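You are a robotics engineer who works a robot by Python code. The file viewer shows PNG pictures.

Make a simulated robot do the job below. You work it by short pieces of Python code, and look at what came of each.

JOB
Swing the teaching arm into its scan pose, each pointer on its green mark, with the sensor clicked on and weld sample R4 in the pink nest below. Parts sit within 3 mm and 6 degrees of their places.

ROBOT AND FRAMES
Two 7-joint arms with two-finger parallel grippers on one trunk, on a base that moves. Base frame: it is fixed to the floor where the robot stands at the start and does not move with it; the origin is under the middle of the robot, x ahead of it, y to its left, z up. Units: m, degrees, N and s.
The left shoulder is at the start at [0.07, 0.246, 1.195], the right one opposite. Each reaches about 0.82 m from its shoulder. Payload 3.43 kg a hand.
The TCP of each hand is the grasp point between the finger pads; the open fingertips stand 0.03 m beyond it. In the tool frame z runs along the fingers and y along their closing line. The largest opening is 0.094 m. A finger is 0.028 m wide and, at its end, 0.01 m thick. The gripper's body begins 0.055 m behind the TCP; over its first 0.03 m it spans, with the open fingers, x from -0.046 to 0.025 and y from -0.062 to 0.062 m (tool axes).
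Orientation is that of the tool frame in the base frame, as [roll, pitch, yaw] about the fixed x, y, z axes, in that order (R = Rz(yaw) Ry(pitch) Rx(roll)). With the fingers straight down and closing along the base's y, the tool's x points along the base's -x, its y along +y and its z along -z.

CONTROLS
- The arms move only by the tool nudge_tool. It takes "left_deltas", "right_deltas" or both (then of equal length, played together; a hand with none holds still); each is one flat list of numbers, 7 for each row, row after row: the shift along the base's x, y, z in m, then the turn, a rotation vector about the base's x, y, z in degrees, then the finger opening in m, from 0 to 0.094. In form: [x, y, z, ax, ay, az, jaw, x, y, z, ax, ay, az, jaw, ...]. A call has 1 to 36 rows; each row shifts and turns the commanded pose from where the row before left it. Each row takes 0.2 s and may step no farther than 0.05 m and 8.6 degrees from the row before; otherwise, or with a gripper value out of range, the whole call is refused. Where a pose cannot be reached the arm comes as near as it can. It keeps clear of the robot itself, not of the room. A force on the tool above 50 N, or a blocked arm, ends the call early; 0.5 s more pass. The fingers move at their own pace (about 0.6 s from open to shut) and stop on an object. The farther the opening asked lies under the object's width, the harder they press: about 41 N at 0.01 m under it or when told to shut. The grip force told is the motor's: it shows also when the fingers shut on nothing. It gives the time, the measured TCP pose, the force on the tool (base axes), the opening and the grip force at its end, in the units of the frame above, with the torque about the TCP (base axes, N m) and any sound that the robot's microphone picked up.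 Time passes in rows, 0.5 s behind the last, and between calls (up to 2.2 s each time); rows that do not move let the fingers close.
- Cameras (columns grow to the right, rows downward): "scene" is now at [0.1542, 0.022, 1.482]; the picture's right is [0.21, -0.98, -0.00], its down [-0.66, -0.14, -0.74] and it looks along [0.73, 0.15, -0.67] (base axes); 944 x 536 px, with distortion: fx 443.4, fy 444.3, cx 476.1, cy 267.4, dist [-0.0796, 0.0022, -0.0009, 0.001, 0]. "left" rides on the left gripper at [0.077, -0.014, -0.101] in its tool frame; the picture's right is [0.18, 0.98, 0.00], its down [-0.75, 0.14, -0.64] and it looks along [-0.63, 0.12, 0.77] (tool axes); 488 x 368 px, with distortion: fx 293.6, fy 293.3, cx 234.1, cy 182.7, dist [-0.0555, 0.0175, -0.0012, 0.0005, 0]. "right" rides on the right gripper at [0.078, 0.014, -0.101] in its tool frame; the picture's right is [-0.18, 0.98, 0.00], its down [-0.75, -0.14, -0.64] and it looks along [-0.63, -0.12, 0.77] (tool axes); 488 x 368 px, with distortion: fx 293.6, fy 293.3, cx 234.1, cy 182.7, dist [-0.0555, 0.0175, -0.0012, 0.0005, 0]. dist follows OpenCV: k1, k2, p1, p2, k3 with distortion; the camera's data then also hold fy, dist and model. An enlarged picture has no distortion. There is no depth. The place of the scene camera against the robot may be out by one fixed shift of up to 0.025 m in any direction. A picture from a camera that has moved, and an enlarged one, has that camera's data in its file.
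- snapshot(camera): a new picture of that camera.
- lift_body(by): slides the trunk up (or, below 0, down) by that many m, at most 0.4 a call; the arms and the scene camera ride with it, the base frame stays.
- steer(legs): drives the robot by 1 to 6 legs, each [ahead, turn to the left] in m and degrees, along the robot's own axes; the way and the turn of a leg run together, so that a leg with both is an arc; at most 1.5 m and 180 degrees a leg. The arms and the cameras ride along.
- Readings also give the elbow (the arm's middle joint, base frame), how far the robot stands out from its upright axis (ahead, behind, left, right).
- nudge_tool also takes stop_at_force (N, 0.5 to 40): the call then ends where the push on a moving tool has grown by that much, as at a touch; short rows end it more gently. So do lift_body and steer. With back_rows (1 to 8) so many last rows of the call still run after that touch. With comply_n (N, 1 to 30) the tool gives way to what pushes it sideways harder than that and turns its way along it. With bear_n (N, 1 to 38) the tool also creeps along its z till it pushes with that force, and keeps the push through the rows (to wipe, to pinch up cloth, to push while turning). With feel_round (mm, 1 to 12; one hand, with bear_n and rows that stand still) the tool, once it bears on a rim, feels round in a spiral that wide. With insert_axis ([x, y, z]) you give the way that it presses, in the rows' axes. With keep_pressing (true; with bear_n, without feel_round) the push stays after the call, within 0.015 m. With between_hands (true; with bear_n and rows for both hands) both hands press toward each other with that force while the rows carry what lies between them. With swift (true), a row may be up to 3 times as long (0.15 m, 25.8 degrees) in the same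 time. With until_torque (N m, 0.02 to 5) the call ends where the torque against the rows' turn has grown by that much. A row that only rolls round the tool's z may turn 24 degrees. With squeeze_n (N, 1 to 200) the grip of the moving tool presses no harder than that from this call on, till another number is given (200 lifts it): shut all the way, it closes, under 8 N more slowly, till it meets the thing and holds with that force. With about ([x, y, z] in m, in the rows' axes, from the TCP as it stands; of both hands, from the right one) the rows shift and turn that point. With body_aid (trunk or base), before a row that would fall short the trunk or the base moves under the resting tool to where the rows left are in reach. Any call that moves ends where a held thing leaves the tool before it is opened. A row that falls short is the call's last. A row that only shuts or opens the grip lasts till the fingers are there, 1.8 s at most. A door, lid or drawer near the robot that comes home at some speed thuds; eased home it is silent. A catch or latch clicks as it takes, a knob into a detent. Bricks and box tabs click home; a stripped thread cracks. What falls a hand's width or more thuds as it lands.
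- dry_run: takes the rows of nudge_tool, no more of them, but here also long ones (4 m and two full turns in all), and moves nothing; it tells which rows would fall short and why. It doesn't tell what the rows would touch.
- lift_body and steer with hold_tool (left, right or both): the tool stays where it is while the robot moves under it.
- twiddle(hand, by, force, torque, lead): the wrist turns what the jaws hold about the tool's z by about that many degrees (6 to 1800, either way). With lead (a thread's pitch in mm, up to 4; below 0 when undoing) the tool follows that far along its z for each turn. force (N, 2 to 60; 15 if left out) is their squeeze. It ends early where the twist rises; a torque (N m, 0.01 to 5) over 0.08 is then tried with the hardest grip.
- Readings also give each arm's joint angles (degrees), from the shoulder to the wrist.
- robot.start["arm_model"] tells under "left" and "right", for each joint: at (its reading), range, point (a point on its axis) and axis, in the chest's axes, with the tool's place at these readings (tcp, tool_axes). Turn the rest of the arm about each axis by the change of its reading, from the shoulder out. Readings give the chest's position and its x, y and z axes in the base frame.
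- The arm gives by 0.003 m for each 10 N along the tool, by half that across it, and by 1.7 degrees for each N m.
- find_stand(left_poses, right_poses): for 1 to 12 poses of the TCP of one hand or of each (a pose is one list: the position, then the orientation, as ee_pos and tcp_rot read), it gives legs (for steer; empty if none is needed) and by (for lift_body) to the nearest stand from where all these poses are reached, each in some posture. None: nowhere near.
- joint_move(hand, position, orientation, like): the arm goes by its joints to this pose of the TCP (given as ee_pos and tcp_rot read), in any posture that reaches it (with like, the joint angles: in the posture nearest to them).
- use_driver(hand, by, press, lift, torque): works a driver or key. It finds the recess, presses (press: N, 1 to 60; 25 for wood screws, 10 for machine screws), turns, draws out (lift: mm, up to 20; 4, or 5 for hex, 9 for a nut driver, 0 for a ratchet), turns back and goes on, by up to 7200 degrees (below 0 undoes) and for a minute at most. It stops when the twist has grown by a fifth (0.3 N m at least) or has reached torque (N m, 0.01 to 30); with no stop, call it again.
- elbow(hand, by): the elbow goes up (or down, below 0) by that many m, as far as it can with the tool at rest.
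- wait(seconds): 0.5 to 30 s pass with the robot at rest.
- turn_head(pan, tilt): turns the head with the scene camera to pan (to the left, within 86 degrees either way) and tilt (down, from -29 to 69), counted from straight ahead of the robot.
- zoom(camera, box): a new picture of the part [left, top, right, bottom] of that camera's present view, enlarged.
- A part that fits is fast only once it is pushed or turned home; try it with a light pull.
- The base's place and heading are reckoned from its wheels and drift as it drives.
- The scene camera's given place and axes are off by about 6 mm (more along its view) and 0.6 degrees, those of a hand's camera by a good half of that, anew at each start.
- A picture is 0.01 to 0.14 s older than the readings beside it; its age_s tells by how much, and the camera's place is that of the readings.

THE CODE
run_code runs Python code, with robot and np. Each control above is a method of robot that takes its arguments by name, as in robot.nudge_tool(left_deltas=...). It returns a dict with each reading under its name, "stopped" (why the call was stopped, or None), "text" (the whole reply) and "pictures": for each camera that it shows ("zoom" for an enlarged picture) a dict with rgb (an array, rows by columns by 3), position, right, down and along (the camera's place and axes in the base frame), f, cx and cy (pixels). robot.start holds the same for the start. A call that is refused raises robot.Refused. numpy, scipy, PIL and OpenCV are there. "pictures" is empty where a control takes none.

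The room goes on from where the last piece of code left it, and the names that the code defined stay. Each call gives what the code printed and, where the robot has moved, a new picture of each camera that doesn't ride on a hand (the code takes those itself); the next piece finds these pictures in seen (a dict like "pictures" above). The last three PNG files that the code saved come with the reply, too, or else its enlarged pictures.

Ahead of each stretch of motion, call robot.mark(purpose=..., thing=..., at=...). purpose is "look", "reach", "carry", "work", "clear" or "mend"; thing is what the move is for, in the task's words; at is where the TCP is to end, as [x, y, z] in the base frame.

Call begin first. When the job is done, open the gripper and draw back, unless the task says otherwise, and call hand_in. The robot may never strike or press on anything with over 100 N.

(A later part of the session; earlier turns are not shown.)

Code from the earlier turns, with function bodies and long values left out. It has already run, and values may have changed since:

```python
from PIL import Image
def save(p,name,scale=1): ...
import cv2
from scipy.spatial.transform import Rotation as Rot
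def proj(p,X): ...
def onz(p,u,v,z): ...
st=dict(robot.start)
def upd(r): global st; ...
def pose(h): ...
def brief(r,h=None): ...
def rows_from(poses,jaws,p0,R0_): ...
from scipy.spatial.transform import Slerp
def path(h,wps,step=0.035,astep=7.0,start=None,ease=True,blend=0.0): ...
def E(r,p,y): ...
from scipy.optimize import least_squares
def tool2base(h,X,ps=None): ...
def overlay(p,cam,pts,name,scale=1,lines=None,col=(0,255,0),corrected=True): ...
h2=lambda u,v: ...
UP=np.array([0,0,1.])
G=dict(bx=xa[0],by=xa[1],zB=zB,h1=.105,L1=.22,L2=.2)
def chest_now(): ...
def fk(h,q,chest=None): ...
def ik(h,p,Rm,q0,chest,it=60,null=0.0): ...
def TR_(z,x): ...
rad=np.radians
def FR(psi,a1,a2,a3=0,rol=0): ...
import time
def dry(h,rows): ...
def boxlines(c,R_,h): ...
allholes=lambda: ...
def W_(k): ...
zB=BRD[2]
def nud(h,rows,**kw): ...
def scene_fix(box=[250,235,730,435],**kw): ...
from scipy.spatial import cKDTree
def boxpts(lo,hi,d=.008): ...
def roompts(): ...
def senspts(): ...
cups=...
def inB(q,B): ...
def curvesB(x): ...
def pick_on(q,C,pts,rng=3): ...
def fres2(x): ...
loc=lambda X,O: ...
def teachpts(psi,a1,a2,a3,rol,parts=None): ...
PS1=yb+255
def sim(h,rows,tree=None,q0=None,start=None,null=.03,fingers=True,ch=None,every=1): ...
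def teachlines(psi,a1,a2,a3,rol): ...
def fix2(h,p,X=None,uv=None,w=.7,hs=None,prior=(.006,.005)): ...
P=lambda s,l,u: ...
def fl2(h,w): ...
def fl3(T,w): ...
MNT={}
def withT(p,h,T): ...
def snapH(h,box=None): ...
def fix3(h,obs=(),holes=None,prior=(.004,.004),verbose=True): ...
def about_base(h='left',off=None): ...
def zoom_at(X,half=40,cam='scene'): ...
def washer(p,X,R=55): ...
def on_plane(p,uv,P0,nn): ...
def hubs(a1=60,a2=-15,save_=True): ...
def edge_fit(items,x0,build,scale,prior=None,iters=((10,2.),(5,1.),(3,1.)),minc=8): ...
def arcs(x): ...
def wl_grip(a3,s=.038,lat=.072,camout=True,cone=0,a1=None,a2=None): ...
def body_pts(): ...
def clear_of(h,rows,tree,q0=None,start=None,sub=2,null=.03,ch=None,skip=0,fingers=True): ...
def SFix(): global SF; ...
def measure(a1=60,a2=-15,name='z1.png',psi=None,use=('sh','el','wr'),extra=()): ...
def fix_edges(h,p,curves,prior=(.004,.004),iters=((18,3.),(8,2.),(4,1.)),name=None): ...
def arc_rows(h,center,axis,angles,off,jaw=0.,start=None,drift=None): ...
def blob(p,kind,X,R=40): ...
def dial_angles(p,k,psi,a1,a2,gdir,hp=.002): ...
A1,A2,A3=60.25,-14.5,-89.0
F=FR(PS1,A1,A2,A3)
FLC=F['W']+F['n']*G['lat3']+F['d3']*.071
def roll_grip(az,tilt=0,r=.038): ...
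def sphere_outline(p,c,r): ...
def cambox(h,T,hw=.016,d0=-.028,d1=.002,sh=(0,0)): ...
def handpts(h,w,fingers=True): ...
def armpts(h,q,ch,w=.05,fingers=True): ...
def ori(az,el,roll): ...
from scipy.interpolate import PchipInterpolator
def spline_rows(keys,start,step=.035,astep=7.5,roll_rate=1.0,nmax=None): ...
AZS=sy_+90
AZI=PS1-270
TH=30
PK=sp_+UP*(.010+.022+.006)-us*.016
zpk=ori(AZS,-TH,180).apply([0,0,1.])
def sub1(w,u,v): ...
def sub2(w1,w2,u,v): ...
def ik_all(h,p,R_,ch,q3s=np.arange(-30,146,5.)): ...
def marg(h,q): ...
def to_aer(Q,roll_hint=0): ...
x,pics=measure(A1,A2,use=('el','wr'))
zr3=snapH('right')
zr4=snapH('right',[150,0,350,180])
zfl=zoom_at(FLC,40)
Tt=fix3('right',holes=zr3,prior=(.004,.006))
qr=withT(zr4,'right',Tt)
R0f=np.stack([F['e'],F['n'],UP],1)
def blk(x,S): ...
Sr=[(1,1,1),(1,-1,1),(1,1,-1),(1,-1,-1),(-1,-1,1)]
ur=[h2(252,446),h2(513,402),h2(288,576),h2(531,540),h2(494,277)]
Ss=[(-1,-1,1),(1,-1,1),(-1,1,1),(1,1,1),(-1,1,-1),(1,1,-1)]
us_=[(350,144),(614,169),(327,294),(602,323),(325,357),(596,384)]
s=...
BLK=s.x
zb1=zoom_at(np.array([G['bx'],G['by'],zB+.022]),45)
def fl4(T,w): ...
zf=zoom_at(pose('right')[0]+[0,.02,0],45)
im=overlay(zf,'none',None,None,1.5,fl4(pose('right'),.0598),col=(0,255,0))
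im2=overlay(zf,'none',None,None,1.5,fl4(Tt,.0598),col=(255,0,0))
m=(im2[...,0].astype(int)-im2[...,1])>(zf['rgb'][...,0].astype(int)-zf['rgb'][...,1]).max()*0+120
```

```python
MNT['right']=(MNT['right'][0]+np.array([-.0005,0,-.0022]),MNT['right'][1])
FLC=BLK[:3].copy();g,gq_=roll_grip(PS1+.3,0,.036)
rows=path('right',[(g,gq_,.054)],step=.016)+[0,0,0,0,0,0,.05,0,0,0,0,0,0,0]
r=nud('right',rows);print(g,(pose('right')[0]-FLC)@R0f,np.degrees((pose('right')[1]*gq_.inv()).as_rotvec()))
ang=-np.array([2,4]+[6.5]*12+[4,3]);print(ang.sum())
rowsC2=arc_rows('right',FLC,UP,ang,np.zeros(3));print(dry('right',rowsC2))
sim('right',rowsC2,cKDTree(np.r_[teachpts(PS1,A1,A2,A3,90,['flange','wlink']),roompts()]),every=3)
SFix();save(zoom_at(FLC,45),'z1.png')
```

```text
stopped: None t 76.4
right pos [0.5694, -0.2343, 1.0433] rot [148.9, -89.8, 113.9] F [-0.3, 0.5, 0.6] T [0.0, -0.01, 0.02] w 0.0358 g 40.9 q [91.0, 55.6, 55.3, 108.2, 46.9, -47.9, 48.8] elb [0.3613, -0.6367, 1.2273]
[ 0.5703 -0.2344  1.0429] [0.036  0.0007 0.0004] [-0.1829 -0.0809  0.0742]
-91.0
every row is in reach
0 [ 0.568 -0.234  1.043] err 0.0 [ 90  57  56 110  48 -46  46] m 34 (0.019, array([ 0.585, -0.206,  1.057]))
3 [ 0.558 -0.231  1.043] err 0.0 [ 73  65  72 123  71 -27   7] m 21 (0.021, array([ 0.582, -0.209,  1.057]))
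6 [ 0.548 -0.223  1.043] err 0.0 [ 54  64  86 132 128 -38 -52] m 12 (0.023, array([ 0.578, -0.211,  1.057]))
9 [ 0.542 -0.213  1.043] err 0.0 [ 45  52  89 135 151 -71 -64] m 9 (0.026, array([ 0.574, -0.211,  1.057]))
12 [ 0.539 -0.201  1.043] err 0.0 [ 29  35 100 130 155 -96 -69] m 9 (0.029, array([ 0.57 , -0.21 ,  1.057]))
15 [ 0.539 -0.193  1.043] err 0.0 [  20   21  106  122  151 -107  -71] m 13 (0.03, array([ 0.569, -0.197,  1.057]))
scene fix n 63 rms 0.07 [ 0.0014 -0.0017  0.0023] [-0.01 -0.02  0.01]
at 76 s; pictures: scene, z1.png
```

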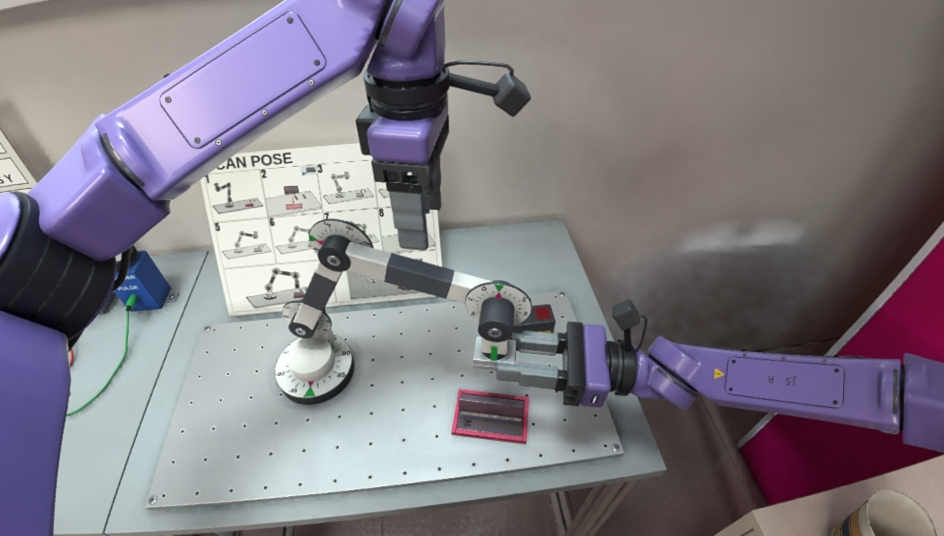

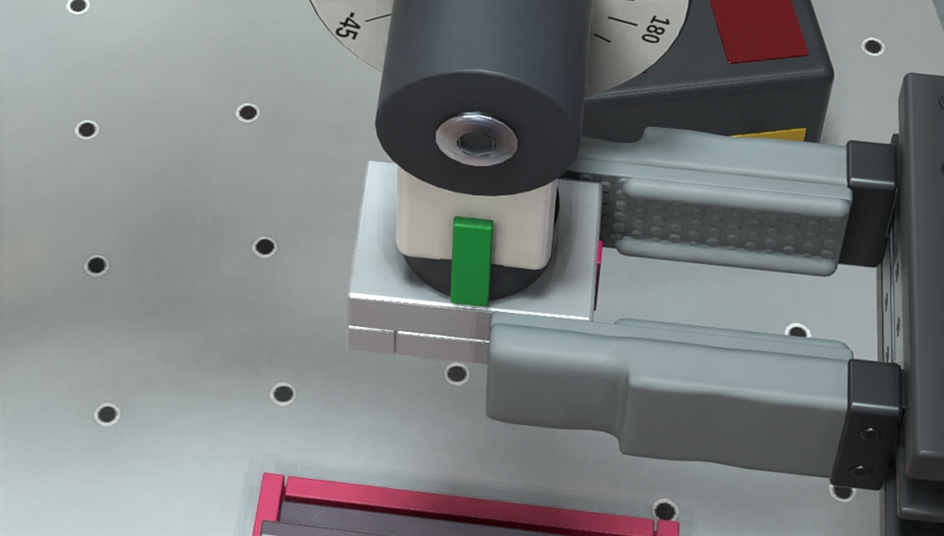

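```python
ang=-np.array([1.5,3]+[4.5]*18+[3,2]);print(ang.sum())
rowsC2=arc_rows('right',FLC,UP,ang,np.zeros(3));t=dry('right',rowsC2);print(t)
Tenv=cKDTree(np.r_[cups,roompts(),boxpts([-.25,-1.2,.53],[.45,-.6,.83],.03)])
clear_of('right',rowsC2,Tenv)
if 'short' not in t:
    robot.mark(purpose='work',thing='teaching arm flange',at=list(roll_grip(PS1-90,0,.036)[0]))
    r=nud('right',rowsC2);g,gq_=roll_grip(PS1-90,0,.036);print((pose('right')[0]-FLC)@R0f,np.degrees((pose('right')[1]*gq_.inv()).as_rotvec()))
    SFix();x,pics=measure(A1,A2,use=('el','wr'));print(dial_angles(pics['wr'],2,x[0],x[1],x[2],90))
    zr4=snapH('right',[150,20,350,240]);save(zr4,'z2.png',2);zfl=zoom_at(FLC,40);save(zfl,'z3.png')
```

```text
-90.5
every row is in reach
 clear mm [97, 97, 97, 98, 98, 99, 99, 100, 101, 103, 103, 93, 82, 71, 58, 51, 48, 52, 63, 78, 96, 106] margin 8 err 0.0 q [  19   22  107  122  150 -106  -72]
stopped: None t 81.5
right pos [0.5394, -0.1932, 1.0434] rot [-140.2, -89.6, -47.6] F [-1.1, -4.9, 0.2] T [0.04, -0.19, -0.06] w 0.0358 g 41.5 q [16.8, 20.7, 108.5, 122.0, 147.5, -103.7, -73.6] elb [0.2732, -0.4864, 0.9775]
>> heard: click, click, click, click
[-0.0008  0.0359  0.0005] [ 0.2949  0.2703 -0.2258]
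scene fix n 65 rms 0.06 [ 0.0016 -0.002   0.0023] [-0.02 -0.02  0.01]
psi -0.15 a1 60.15 a2 -14.65 rel -74.79 med res 0.46
[(np.float64(90.38), np.float64(0.0279), np.float64(0.0402)), (np.float64(90.18), np.float64(0.0191), np.float64(0.0295))]
at 82 s; pictures: scene, z1.png, z2.png, z3.png
```

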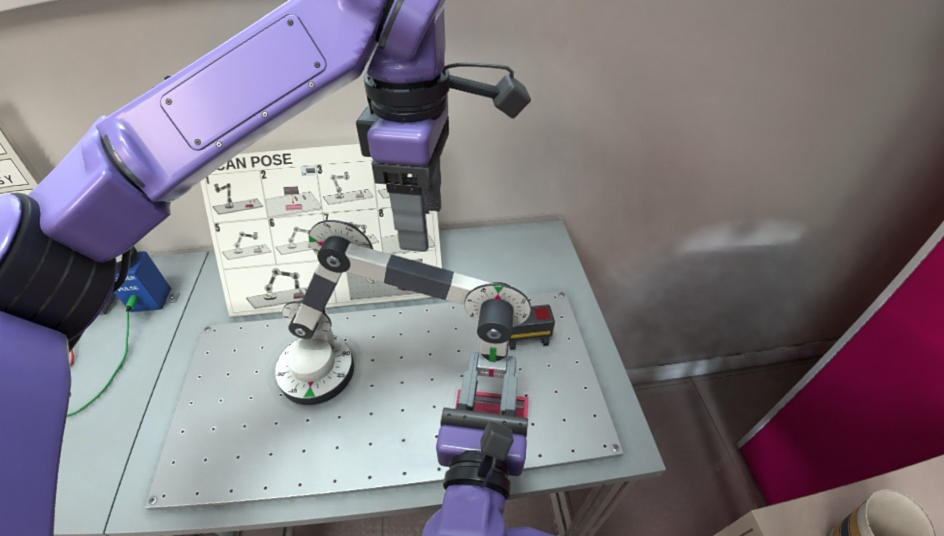

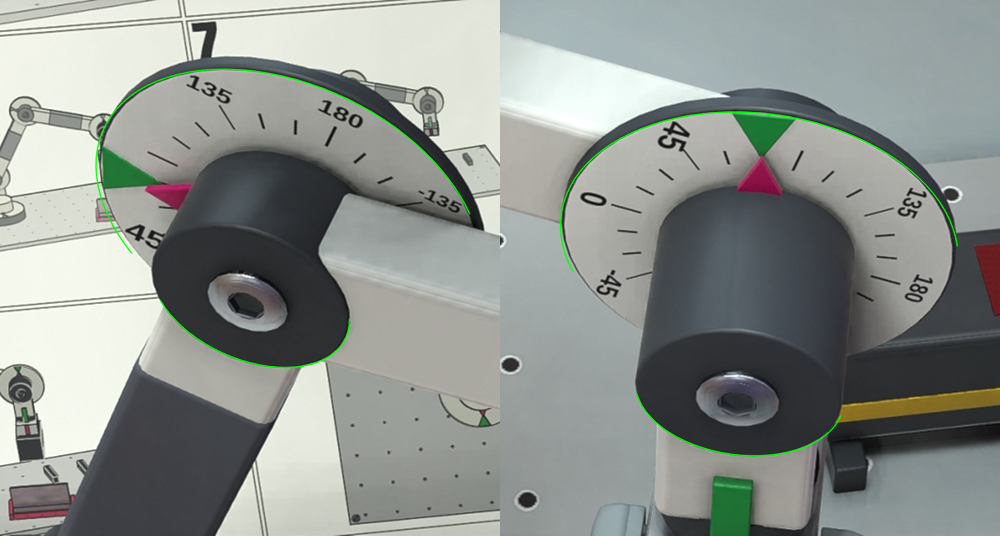

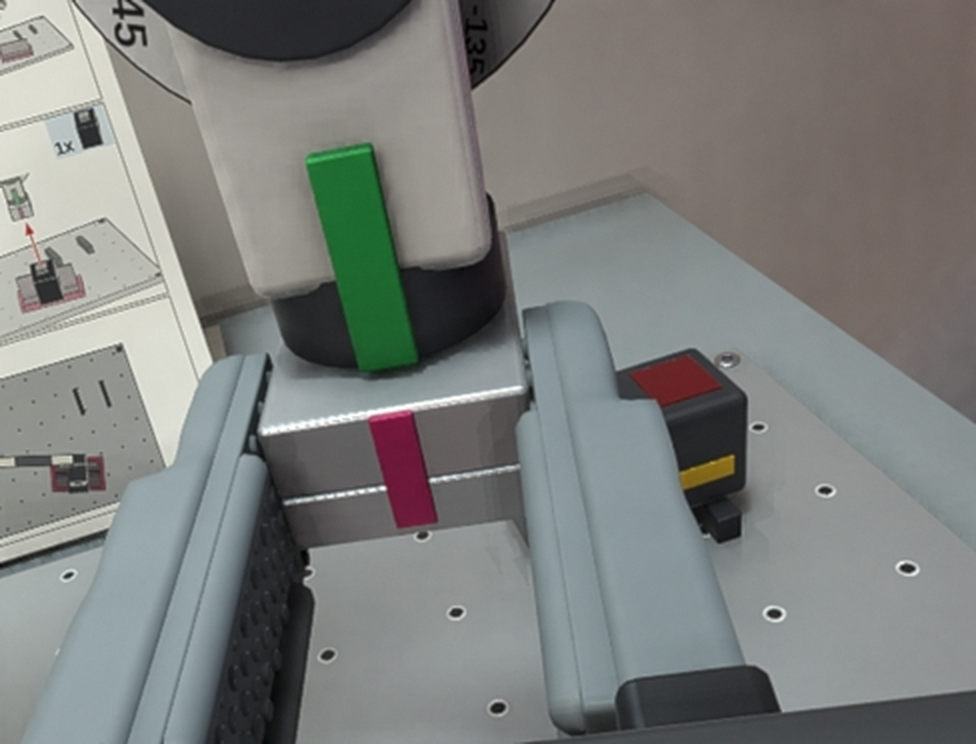

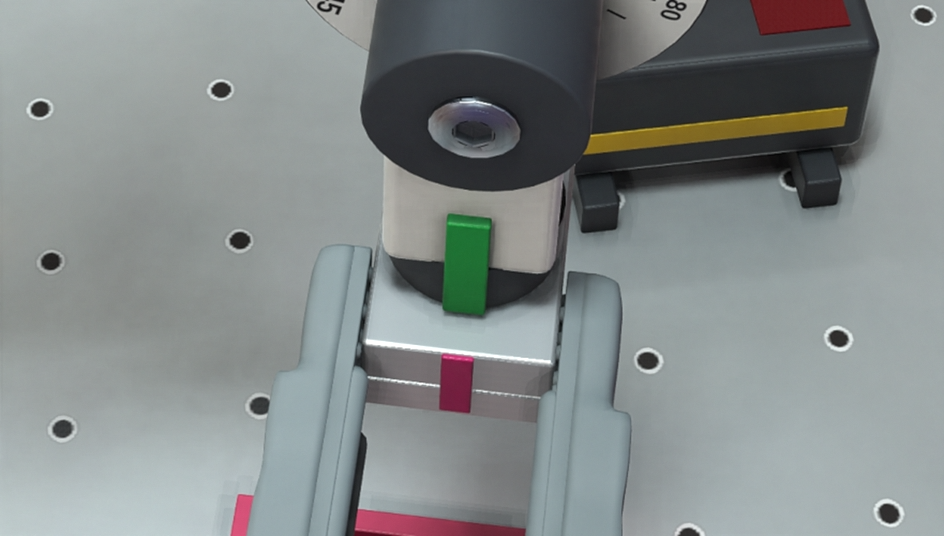

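```python
zt_=FLC[2]+.0103
a_,b_=onz(zfl,366,342,zt_),onz(zfl,555,362,zt_);print('front edge yaw',np.degrees(np.arctan2(*(b_-a_)[[1,0]]))%360-PS1,((a_+b_)/2-FLC)@R0f)
A1,A2,A3=60.15,-14.65,-89.8;F=FR(PS1+.1,A1,A2,A3);FACE=FLC-UP*.0103;INS=FACE+F['n']*.016-UP*(.028+.016)
Tall=cKDTree(np.r_[teachpts(PS1,A1,A2,A3,0),roompts(),senspts(),cups,boxpts([-.25,-1.2,.53],[.45,-.6,.83],.03)]);Tns=cKDTree(np.r_[teachpts(PS1,A1,A2,A3,0),roompts(),cups,boxpts([-.25,-1.2,.53],[.45,-.6,.83],.03)])
def evalrows(h,rows,tree,q0,start,ch,null=.03,extra=None,skip=(0,0)):
    p,Q=start;q=np.array(q0,float);cl=[];mg=[];er=[];dq=[]
    R_=np.reshape(rows,(-1,7))
    for i,r in enumerate(R_):
        p=p+r[:3];Q=Rot.from_rotvec(rad(r[3:6]))*Q;q2,e=ik(h,p,Q.as_matrix(),q,ch,12,null);dq.append(np.abs(q2-q).max());q=q2
        A=armpts(h,q,ch,r[6])[::2]
        if extra is not None: A=np.r_[A,p+Q.apply(extra)]
        cl.append(tree.query(A,distance_upper_bound=.1)[0].min());mg.append(marg(h,q));er.append(e)
    return np.minimum(cl,.1),np.array(mg),np.array(er),np.array(dq),q,(p,Q)
c0,Rc=chest_now();pR,QR=pose('right');print(to_aer(QR),AZI,AZS)
def keys_out(v,dz):
    s0=pR+F['n']*.028
    return [(s0,AZI,0,0,.06),(v[0:3],AZI+v[3],v[4],v[5],.06),(v[6:9],AZI+v[9],v[10],v[11],.07),(PK-zpk*.07+[0,0,-dz],AZS,-TH,180,.07)]
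def score(cl,mg,er,dq,n_):
    return min(cl.min(),.035)/.035*1.0+min(mg.min(),20)/20-er.max()*100-max(0,dq.max()-22)/40-n_*.015
def optimize(fn,v0,sig,iters=150,seed=0):
    rg_=np.random.default_rng(seed);v=np.array(v0,float);best=fn(v)
    for i in range(iters):
        c=v+np.array(sig)*rg_.normal(size=len(v))*(rg_.random(len(v))<.4)*(1 if i<iters*.6 else .4);s_=fn(c)
        if s_[0]>best[0]: v,best=c,s_
    return v,best
# way out with the trunk as it is; the trunk's 6 cm descent then brings the hand down beside the sensor
DZ=-.06;q_s,_=ik('right',pR+F['n']*.028,QR.as_matrix(),st['right_joint angles'],(c0,Rc))
def f_out(v):
    k=keys_out(v,DZ);s0=(k[0][0],ori(AZI,0,0));rows=spline_rows(k,s0);o=evalrows('right',rows,Tall,q_s,s0,(c0,Rc))
    return score(o[0][3:],o[1],o[2],o[3],len(rows)//7),o,rows
t0=time.time()
v,best=optimize(f_out,[.52,-.26,1.04,35,-5,30,.62,-.32,1.04,75,-20,110],[.02,.02,.02,10,10,15]*2,120)
print(time.time()-t0,v.round(3),best[0]);o=best[1];print((o[0]*1000).astype(int),o[1].round(),o[2].max(),o[3].round(),o[4].round());v_out=v
```

```text
front edge yaw 0.5054006695876865 [-0.0003  0.0255  0.0103]
(np.float64(-7.7993133304879585), np.float64(-0.30731238657232135), np.float64(0.25604633514825537)) -7.574239190273602 97.53892088507904
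56.911383628845215 [  0.46   -0.261   0.998  43.905  33.424  15.118   0.631  -0.319   1.021
  64.178 -24.274 131.436] 1.266406826649973
[14 21 31 38 46 53 58 58 60 57 56 56 57 59 61 57 52 48 47 48 49 50 53 59
 66 73 76 80 85 79 70 62 57 55] [19. 18. 18. 19. 20. 22. 25. 27. 29. 28. 27. 25. 23. 21. 20. 18. 17. 16.
 16. 16. 16. 17. 18. 20. 22. 25. 29. 35. 43. 42. 42. 44. 46. 32.] 4.2396970305123174e-05 [ 4.  7.  7.  8.  9. 10. 11. 11. 10.  8.  7.  6.  6.  5.  6.  6.  6.  6.
  7.  7.  7.  7.  7.  8. 11.  6.  6.  8. 10. 12. 13. 14. 19. 14.] [ 75.  27.  92.  34. 115. 101.  47.]
at 82 s; pictures: none, as the robot has not moved
```

```python
def jpath(h,qs,jaws,ch,start,step=.035,astep=7.5,end=None,ease=(True,True)):
    """rows that follow a joint-space spline; start/end poses take up the model's small error"""
    qs=np.array(qs,float);s=np.r_[0,np.cumsum(np.abs(np.diff(qs,axis=0)).max(1)+1)];f=PchipInterpolator(s,np.c_[qs,jaws]);u=np.linspace(0,s[-1],200);V=f(u)
    Fk=[fk(h,v[:7],ch) for v in V];P_=np.array([a[0] for a in Fk]);Rs=Rot.from_matrix([a[1] for a in Fk])
    e0=(start[0]-P_[0],(start[1]*Rs[0].inv()).as_rotvec());e1=(end[0]-P_[-1],(end[1]*Rs[-1].inv()).as_rotvec()) if end else e0
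    w=(u/u[-1])[:,None];P_=P_+e0[0]*(1-w)+e1[0]*w;Rs=Rot.from_rotvec(e0[1]*(1-w)+e1[1]*w)*Rs
    dl=np.maximum(np.linalg.norm(np.diff(P_,axis=0),axis=1)/step,np.degrees((Rs[1:]*Rs[:-1].inv()).magnitude())/astep)+1e-6;L=np.r_[0,np.cumsum(dl)]
    n_=int(np.ceil(L[-1]+.5*sum(ease)));ww=np.ones(n_)
    if ease[0]: ww[0]=.5
    if ease[1]: ww[-1]=.5
    tt=np.clip(np.cumsum(ww)/ww.sum()*L[-1],0,L[-1]);sl=Slerp(L,Rs)
    return rows_from([(np.array([np.interp(x_,L,P_[:,k]) for k in range(3)]),sl(x_)) for x_ in tt],list(np.interp(tt,L,V[:,7])),*start)
ch0=(c0,Rc);ch1=(c0+[0,0,DZ],Rc)
PRE=(PK-zpk*.06,ori(AZS,-TH,180))
for q in ik_all('right',PRE[0],PRE[1],ch1,np.arange(60,130,15.)): print(q.round(),round(marg('right',q)))
s0=(pR+F['n']*.028,QR)
for q3 in(85,100):
    qb=[q for q in ik_all('right',PRE[0],PRE[1],ch1,[q3]) if q[5]>0][0]
    rows=jpath('right',[q_s,qb],[.06,.07],ch0,s0,end=(PRE[0]-[0,0,DZ],PRE[1]))
    o=evalrows('right',rows,Tall,q_s,s0,ch0);print(len(rows)//7,(o[0]*1000).astype(int),o[1].round(),o[2].max(),o[4].round())
    print((s0[0]+np.cumsum(np.reshape(rows,(-1,7))[:,:3],0))[::3].round(3))
```

```text
[ 85.  24.  60.  35.  25. -96. -80.] 33
[ 85.  24.  60.  35. 147.  96.  42.] 17
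[ 81.  26.  75.  35.  12. -97. -76.] 33
[ 81.  26.  75.  35. 133.  97.  45.] 31
[ 76.  27.  90.  35.  -1. -99. -72.] 33
[ 76.  27.  90.  35. 118.  99.  48.] 33
[  71.   26.  105.   35.  -13. -102.  -67.] 33
[ 71.  26. 105.  35. 104. 102.  49.] 33
[  66.   24.  120.   35.  -24. -106.  -63.] 27
[ 66.  24. 120.  35.  88. 106.  50.] 27
28 [ 1  0 15 35 32 18 11  1  1  0  0  0  0  0  0  0  0  0  0  0  0  0  1  2
  6 11 35 49] [19. 20. 21. 21. 22. 23. 24. 25. 26. 27. 27. 26. 23. 20. 19. 18. 19. 19.
 20. 21. 21. 22. 23. 24. 25. 26. 27. 28.] 6.162583455436819e-06 [ 82.  26.  71.  35. 136.  97.  44.]
[[ 0.518 -0.179  1.037]
 [ 0.556 -0.124  0.996]
 [ 0.59  -0.085  0.95 ]
 [ 0.622 -0.073  0.904]
 [ 0.653 -0.09   0.869]
 [ 0.681 -0.129  0.854]
 [ 0.705 -0.18   0.862]
 [ 0.725 -0.236  0.892]
 [ 0.738 -0.292  0.942]
 [ 0.745 -0.335  0.997]]
28 [ 1  1  9 26 35 12  1  1  0  1  0  0  0  0  0  0  0  0  0  0  0  0  0  1
  1 14 37 49] [19. 20. 21. 22. 24. 25. 27. 28. 30. 33. 35. 37. 36. 34. 32. 31. 30. 30.
 30. 30. 31. 31. 32. 32. 33. 33. 34. 33.] 4.284233742889508e-06 [ 79.  26.  78.  35. 129.  97.  46.]
[[ 0.52  -0.18   1.038]
 [ 0.567 -0.13   1.004]
 [ 0.611 -0.095  0.966]
 [ 0.651 -0.084  0.928]
 [ 0.684 -0.102  0.898]
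 [ 0.711 -0.141  0.884]
 [ 0.729 -0.191  0.89 ]
 [ 0.74  -0.244  0.914]
 [ 0.745 -0.295  0.954]
 [ 0.745 -0.335  0.997]]
at 82 s; pictures: none, as the robot has not moved
```

```python
_hp={}
def armpts_fast(h,q,ch,w):
    key=(h,round(w,2))
    if key not in _hp:
        Pn=handpts(h,round(w,2));_,ix=np.unique(np.round(Pn/.012),axis=0,return_index=True);_hp[key]=Pn[ix]
    t,Rt,P,A=fk(h,q,ch);u=np.linspace(0,1,8)[:,None]
    C=np.r_[P[1]+(P[3]-P[1])*u[3:],P[3]+(P[5]-P[3])*u,P[[3,5]]];rr=np.r_[[.07]*5,.062-.017*u[:,0],.08,.052]
    return _hp[key]@Rt.T+t,C,rr
def evalrows(h,rows,tree,q0,start,ch,null=.03,extra=None):
    p,Q=start;Rm=Q.as_matrix();q=np.array(q0,float);cl=[];mg=[];er=[];dq=[]
    for i,r in enumerate(np.reshape(rows,(-1,7))):
        p=p+r[:3];Rm=cv2.Rodrigues(rad(r[3:6]))[0]@Rm;q2,e=ik(h,p,Rm,q,ch,8,null);dq.append(np.abs(q2-q).max());q=q2
        A,C,rr=armpts_fast(h,q,ch,r[6])
        if extra is not None: A=np.r_[A,p+extra@Rm.T]
        cl.append(min(tree.query(A,distance_upper_bound=.05)[0].min(),(tree.query(C,distance_upper_bound=.14)[0]-rr).min()));mg.append(marg(h,q));er.append(e)
    return np.minimum(cl,.05),np.array(mg),np.array(er),np.array(dq),q,(p,Rot.from_matrix(Rm))
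def ori_m(az,el,roll): return Rot.from_euler('ZYX',np.c_[az,-np.array(el),roll],degrees=True)*TR_([1,0,0],UP)
def spline_rows(keys,start,step=.035,astep=7.5):
    K=np.array([[*k[0],*k[1:]] for k in keys],float)
    c=[max(np.linalg.norm(K[i+1,:3]-K[i,:3])/step,np.linalg.norm(K[i+1,3:6]-K[i,3:6])/astep,.3) for i in range(len(K)-1)]
    s=np.r_[0,np.cumsum(c)];f=PchipInterpolator(s,K);u=np.linspace(0,s[-1],300);V=f(u);Rs=ori_m(*V[:,3:6].T)
    dl=np.maximum(np.linalg.norm(np.diff(V[:,:3],axis=0),axis=1)/step,np.degrees((Rs[1:]*Rs[:-1].inv()).magnitude())/astep)+1e-6;L=np.r_[0,np.cumsum(dl)]
    n_=int(np.ceil(L[-1]+1));w=np.ones(n_);w[0]=w[-1]=.5;tt=np.interp(np.cumsum(w)/w.sum()*L[-1],L,u);V=f(tt);Rs=ori_m(*V[:,3:6].T)
    return rows_from([(V[i,:3],Rs[i]) for i in range(n_)],list(V[:,6]),*start)
print((ori_m([30],[20],[50])[0]*ori(30,20,50).inv()).magnitude())
def score(cl,mg,er,dq,n_): return min(cl.min(),.03)/.03+min(mg.min(),15)/15-er.max()*100-max(0,dq.max()-20)/40-n_*.04
def f_out(v,sg):
    k=[(pR+F['n']*.028,AZI,0,0,.06),(v[0:3],AZI+v[3],v[4],sg*v[5],.06),(v[6:9],AZI+v[9],v[10],sg*v[11],.07),(PRE[0]-[0,0,DZ],AZS,-TH,sg*180,.07)]
    s0=(k[0][0],ori(AZI,0,0));rows=spline_rows(k,s0);o=evalrows('right',rows,Tall,q_s,s0,ch0)
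    return score(np.r_[o[0][:4]+.015,o[0][4:]],o[1],o[2],o[3],len(rows)//7)-.3*np.linalg.norm(np.reshape(rows,(-1,7))[:,:3],axis=1).sum(),o,rows
RES={}
for sg,v0 in[(1,[.49,-.25,1.02,40,15,30,.63,-.32,1.02,70,-20,125]),(-1,[.53,-.25,1.04,55,0,20,.62,-.31,1.03,95,-15,100])]:
    t0=time.time();v,best=optimize(lambda v:f_out(v,sg),v0,[.02,.02,.02,10,10,15]*2,300);RES[sg]=(v,best)
    print(sg,round(time.time()-t0),v.round(3),best[0]);o=best[1];print(len(o[0]),(o[0]*1000).astype(int),o[1].round(),o[2].max(),o[3].round(),o[4].round())
```

```text
1.6478959984131287e-16
1 39 [  0.487  -0.245   1.015  26.96   17.18   40.191   0.676  -0.322   1.004
  57.346 -17.363 112.14 ] 0.7352560703823776
29 [17 21 27 33 38 41 44 45 44 38 32 33 38 44 48 50 50 50 50 48 45 43 42 42
 43 45 48 50 50] [19. 18. 17. 17. 17. 17. 17. 17. 16. 16. 15. 15. 16. 17. 20. 22. 26. 30.
 35. 35. 35. 36. 38. 39. 42. 44. 45. 41. 33.] 3.498695761909432e-06 [ 4.  8.  8.  9.  9. 10. 10.  9.  9.  8.  7.  7.  7.  8.  9.  9.  9. 10.
 10. 10.  9.  9.  9.  9. 10. 10. 11. 12.  8.] [ 75.  27.  94.  35. 115. 100.  48.]
-1 35 [  0.488  -0.24    1.017  29.237  21.184  58.644   0.62   -0.288   0.997
  79.062  12.88  124.068] 0.7371355402956756
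29 [16 17 21 26 30 33 36 39 42 44 42 36 31 32 31 31 33 35 40 40 39 42 41 43
 46 47 49 50 50] [20. 19. 18. 18. 19. 19. 19. 19. 19. 19. 20. 23. 26. 30. 35. 40. 46. 52.
 58. 63. 68. 67. 64. 60. 54. 49. 43. 37. 33.] 4.044868293457774e-06 [2. 4. 4. 4. 3. 3. 3. 3. 3. 4. 5. 6. 6. 7. 7. 7. 6. 6. 6. 5. 5. 5. 5. 5.
 5. 5. 6. 7. 4.] [ 87.  24.  55.  35.  30. -96. -82.]
at 82 s; pictures: none, as the robot has not moved
```

```python
v=RES[-1][0];az0,el0,r0=to_aer(QR)
k=[(pR,az0,el0,r0,.058),(pR+F['n']*.028,AZI,0,0,.06),(v[0:3],AZI+v[3],v[4],-v[5],.06),(v[6:9],AZI+v[9],v[10],-v[11],.07),(PRE[0]-[0,0,DZ],AZS,-TH,-180,.075)]
rows=[0,0,0,0,0,0,.058]+spline_rows(k,(pR,QR));print(len(rows)//7)
clear_of('right',rows,Tall);t=dry('right',rows);print(t)
if 'short' not in t:
    robot.mark(purpose='reach',thing='sensor',at=list(PK))
    r=nud('right',rows);print(PRE[0]-[0,0,DZ])
    SFix();x,pics=measure(A1,A2,use=('el','wr'));print(dial_angles(pics['wr'],2,x[0],x[1],x[2],90))
    zr3=snapH('right');sp_,sy_=W_('sens')
    senslines=lambda:boxlines(sp_+UP*.032,E(0,0,sy_),[.021,.043,.022])
    overlay(zr3,'none',allholes(),'z2.png',2,senslines());zfl=zoom_at(FLC,40);save(zfl,'z3.png')
```

```text
31
 clear mm [8, 10, 12, 19, 22, 26, 29, 31, 34, 36, 39, 41, 41, 35, 29, 28, 28, 28, 30, 32, 36, 40, 39, 34, 35, 38, 40, 41, 43, 46, 49] margin 17 err 0.0 q [ 86  24  56  35  29 -96 -81]
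every row is in reach
stopped: None t 89.1
right pos [0.7458, -0.3346, 0.9979] rot [-179.5, 59.6, -82.0] F [0.3, 1.1, -0.3] T [0.03, -0.01, -0.01] w 0.0745 g 0.0 q [87.8, 23.9, 52.4, 36.7, 31.3, -94.6, -82.8] elb [0.4558, -0.5068, 1.2124]
[ 0.745  -0.3351  0.9973]
scene fix n 69 rms 0.06 [ 0.0015 -0.0018  0.0022] [-0.01 -0.02  0.01]
psi -0.17 a1 60.16 a2 -14.64 rel -74.8 med res 0.43
[(np.float64(90.37), np.float64(0.0279), np.float64(0.0403)), (np.float64(90.25), np.float64(0.0191), np.float64(0.0292))]
at 89 s; pictures: scene, z1.png, z2.png, z3.png
```

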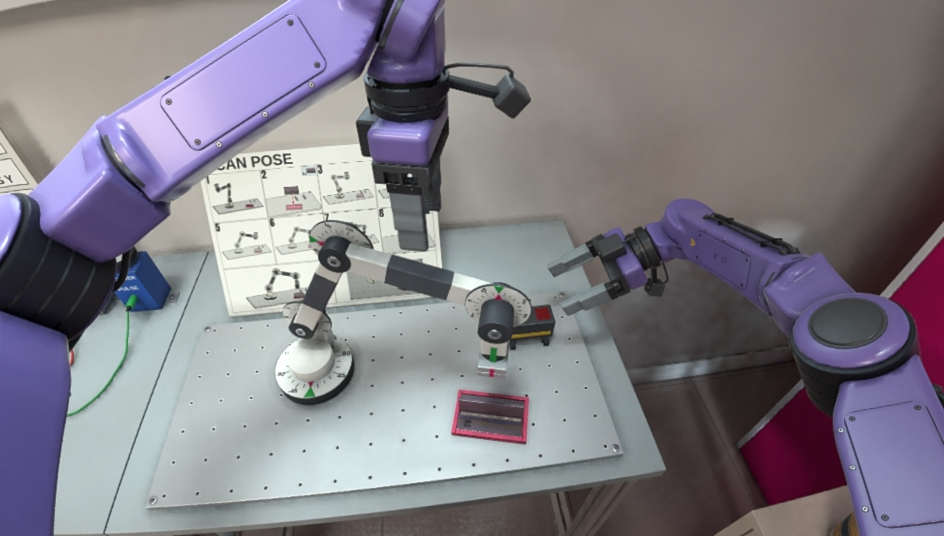

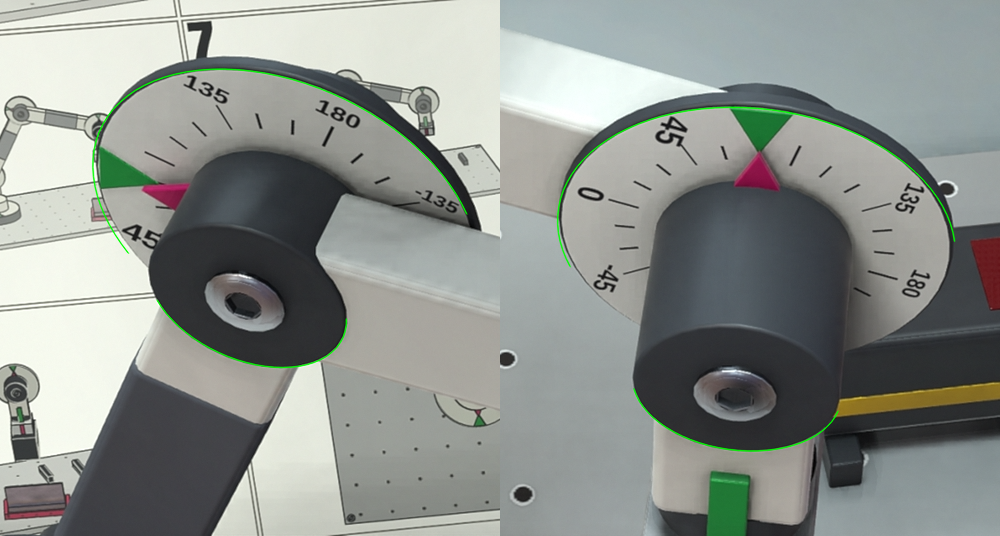

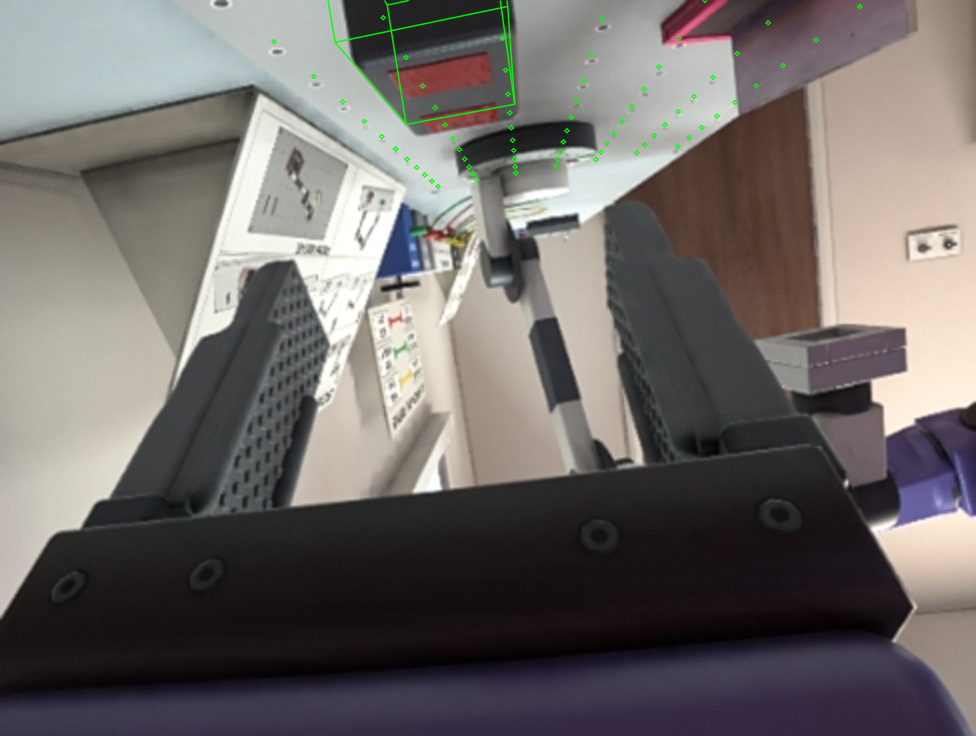

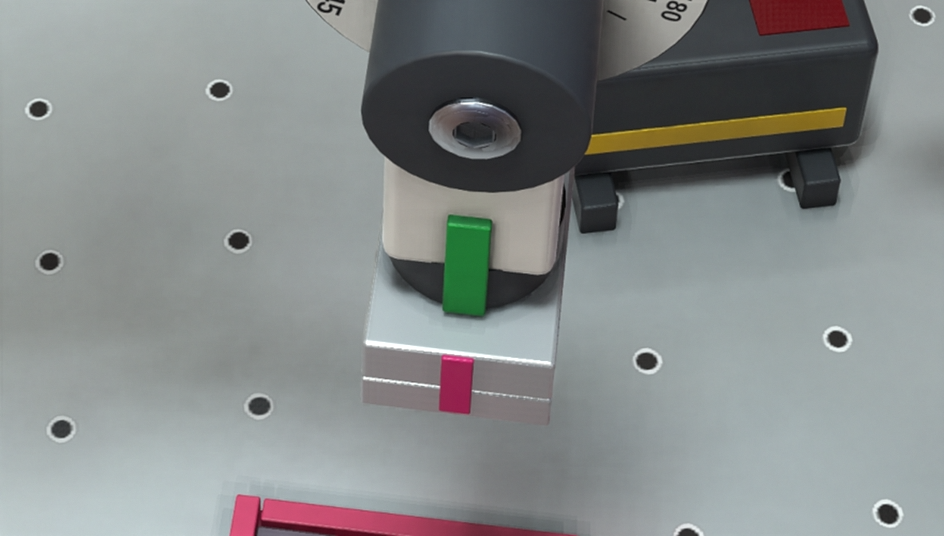

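```python
Tt=fix3('right',holes=zr3,prior=(.004,.008))
r=upd(robot.lift_body(by=-.06));brief(r);print(st['chest position'])
SF=scene_fix([115,240,660,500])
zr3=snapH('right');overlay(zr3,'none',allholes(),'z1.png',2,senslines())
zr4=snapH('right',[140,0,320,140]);overlay(zr4,'none',allholes(),'z2.png',2,senslines())
zf=zoom_at(pose('right')[0]+[0,.03,-.01],60);overlay(zf,'none',None,'z3.png',1.5,fl4(pose('right'),st['right_width'])+senslines()+cambox('right',pose('right'),.012,-.021,0))
```

```text
fix3 right n 8 rms 6.31 true-read [ 0.0012 -0.001  -0.002 ] [-0.4   0.3   0.08]
stopped: None t 90.6
left pos [0.6162, -0.1178, 1.1911] rot [-179.7, 0.3, -98.2] F [-0.6, -0.5, -0.4] T [0.0, -0.02, -0.01] w 0.0552 g 0.0 q [103.3, 19.2, 105.0, 80.1, 42.0, 144.5, -91.1] elb [0.4584, 0.15, 1.2591]
right pos [0.7456, -0.3332, 0.94] rot [-179.6, 59.6, -82.1] F [0.0, -0.6, -0.4] T [0.0, -0.01, 0.01] w 0.0745 g 0.1 q [87.3, 23.7, 52.8, 36.0, 31.1, -94.9, -82.7] elb [0.453, -0.5064, 1.1556]
[0.1119, -0.1626, 1.1862]
scene fix n 70 rms 0.06 [ 0.0016 -0.0018  0.0022] [-0.03 -0.01  0.  ]
at 91 s; pictures: scene, z1.png, z2.png, z3.png
```

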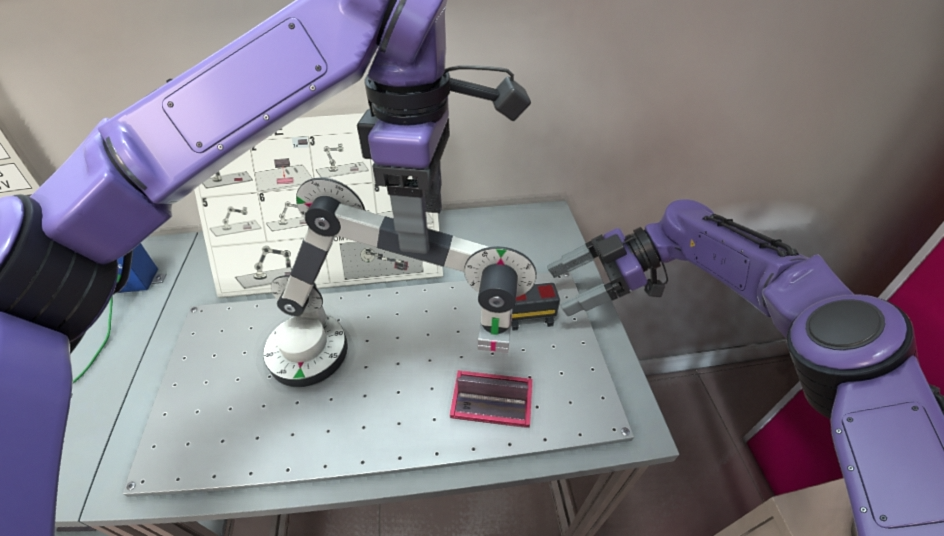

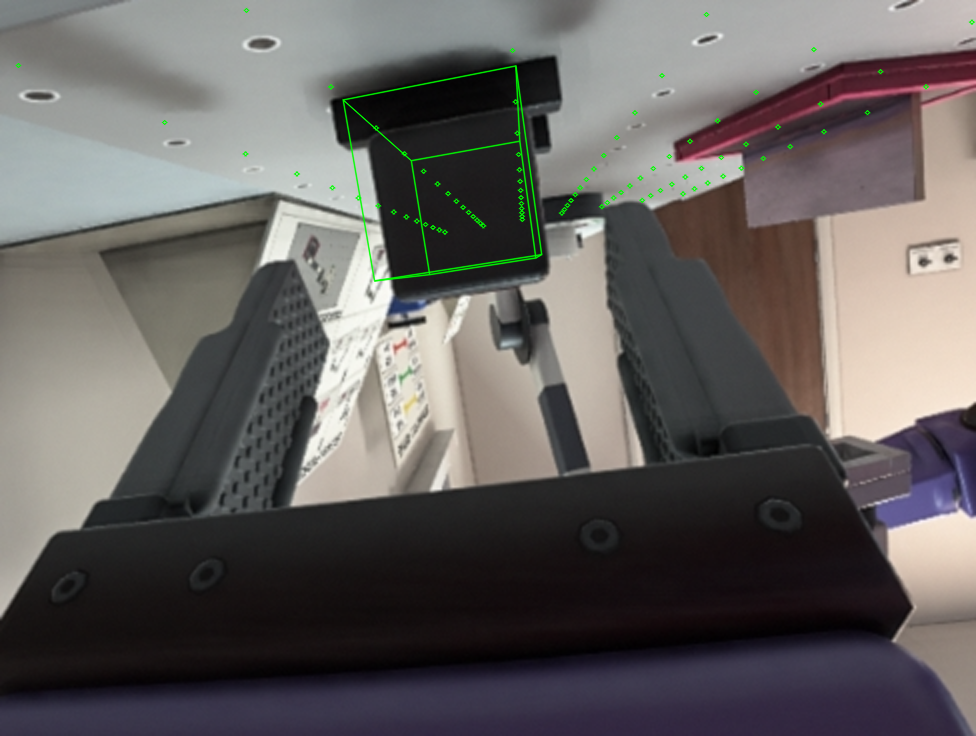

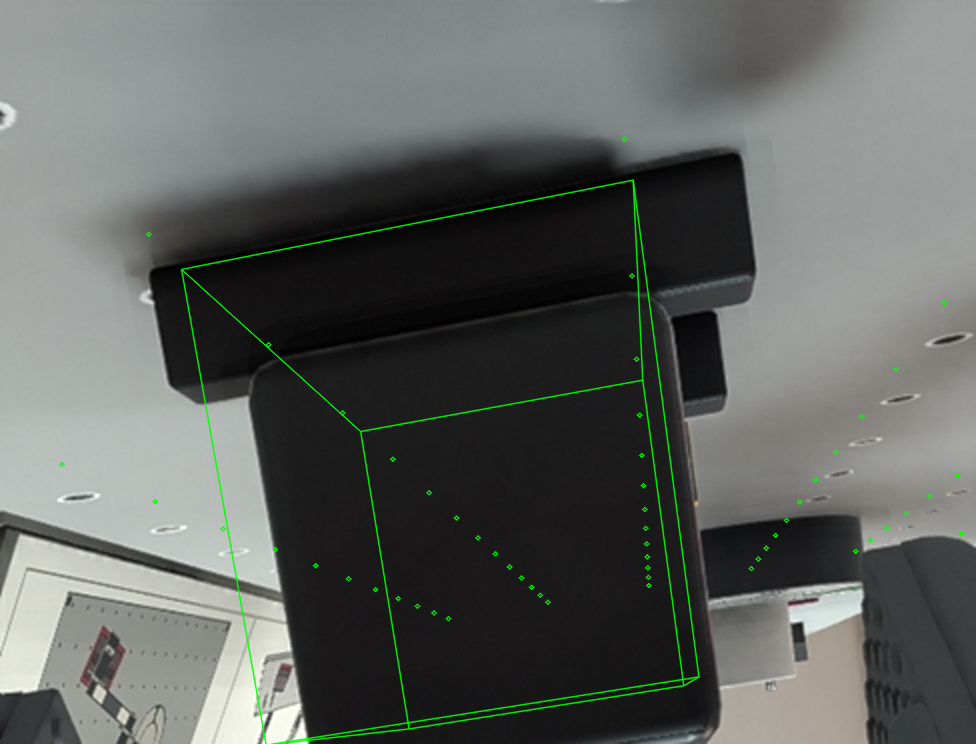

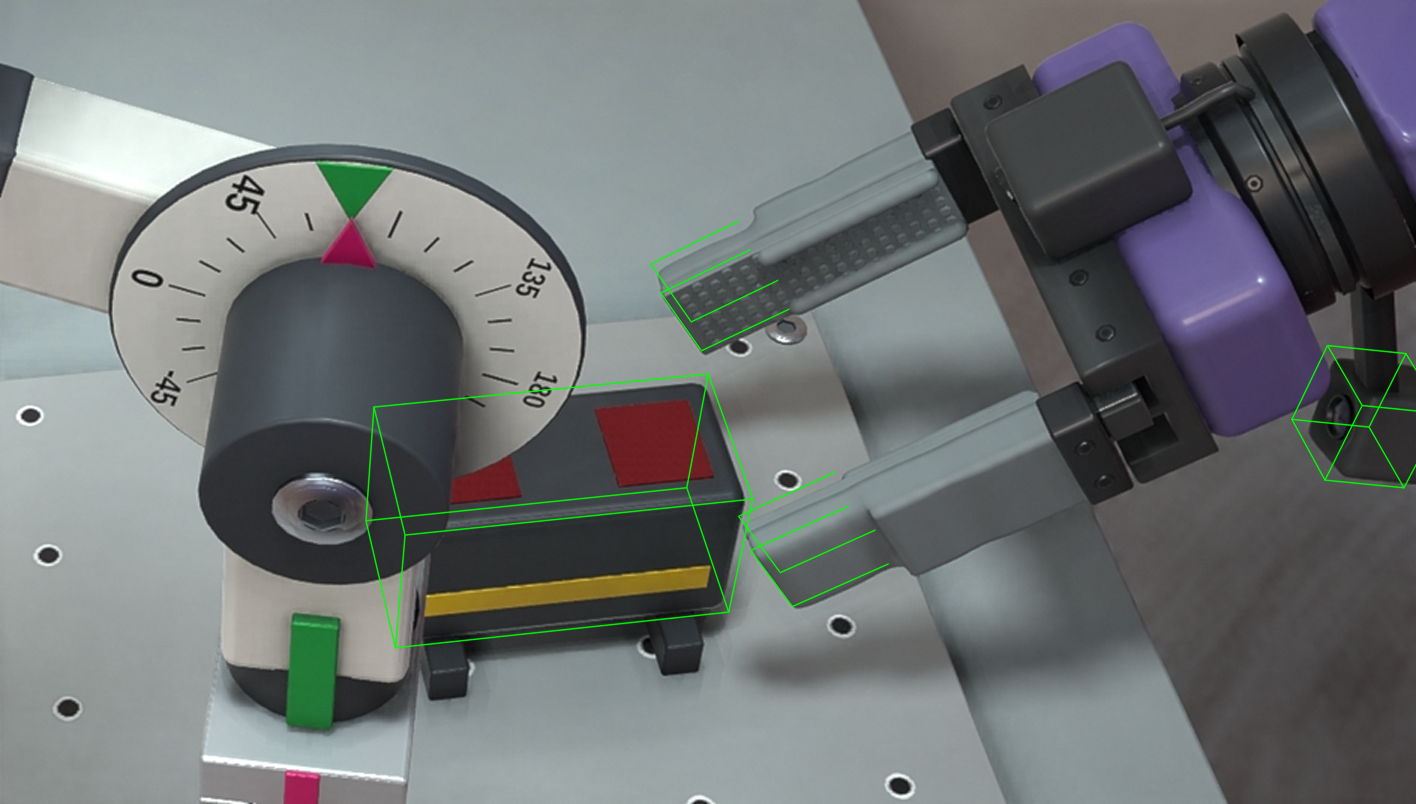

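```python
def match(p,pairs):
    A=allholes();uv=proj(p,A);dep=(A-p['position'])@p['along'];uv[dep<.02]=1e5
    return [A[np.linalg.norm(uv-np.array(h2(*b)),axis=1).argmin()] for a,b in pairs],[h2(*a) for a,b in pairs]
X,uv=match(zr3,[((261.5,44),(246,11)),((40,96),(18,65)),((177,143),(165,123)),((253,169),(246,154)),((708,39),(706,14)),((663,93),(662,75)),((636,126),(635,112)),((814,68),(814,49)),((618,148),(617,137))])
X2,uv2=match(zr4,[((78,497),(62,464)),((168,529),(156,502)),((233,552),(223,529)),((948,340),(945,302)),((900,399),(897,369)),((865,441),(862,417)),((839,473),(836,452)),((819,498),(815,480))])
Tt=fix3('right',[(zr3,X,uv,.5),(zr4,X2,uv2,.7)],prior=(.005,.008))
q4=withT(zr4,'right',Tt);q3=withT(zr3,'right',Tt)
overlay(q3,'none',allholes(),'z1.png',2,senslines());overlay(q4,'none',allholes(),'z2.png',2,senslines())
overlay(zf,'none',None,'z3.png',1.5,fl4(Tt,st['right_width'])+cambox('right',Tt,.012,-.021,0))
```

```text
fix3 right n 17 rms 0.38 true-read [ 0.0012 -0.0029 -0.0054] [0.03 0.08 0.01]
at 91 s; pictures: z1.png, z2.png, z3.png
```

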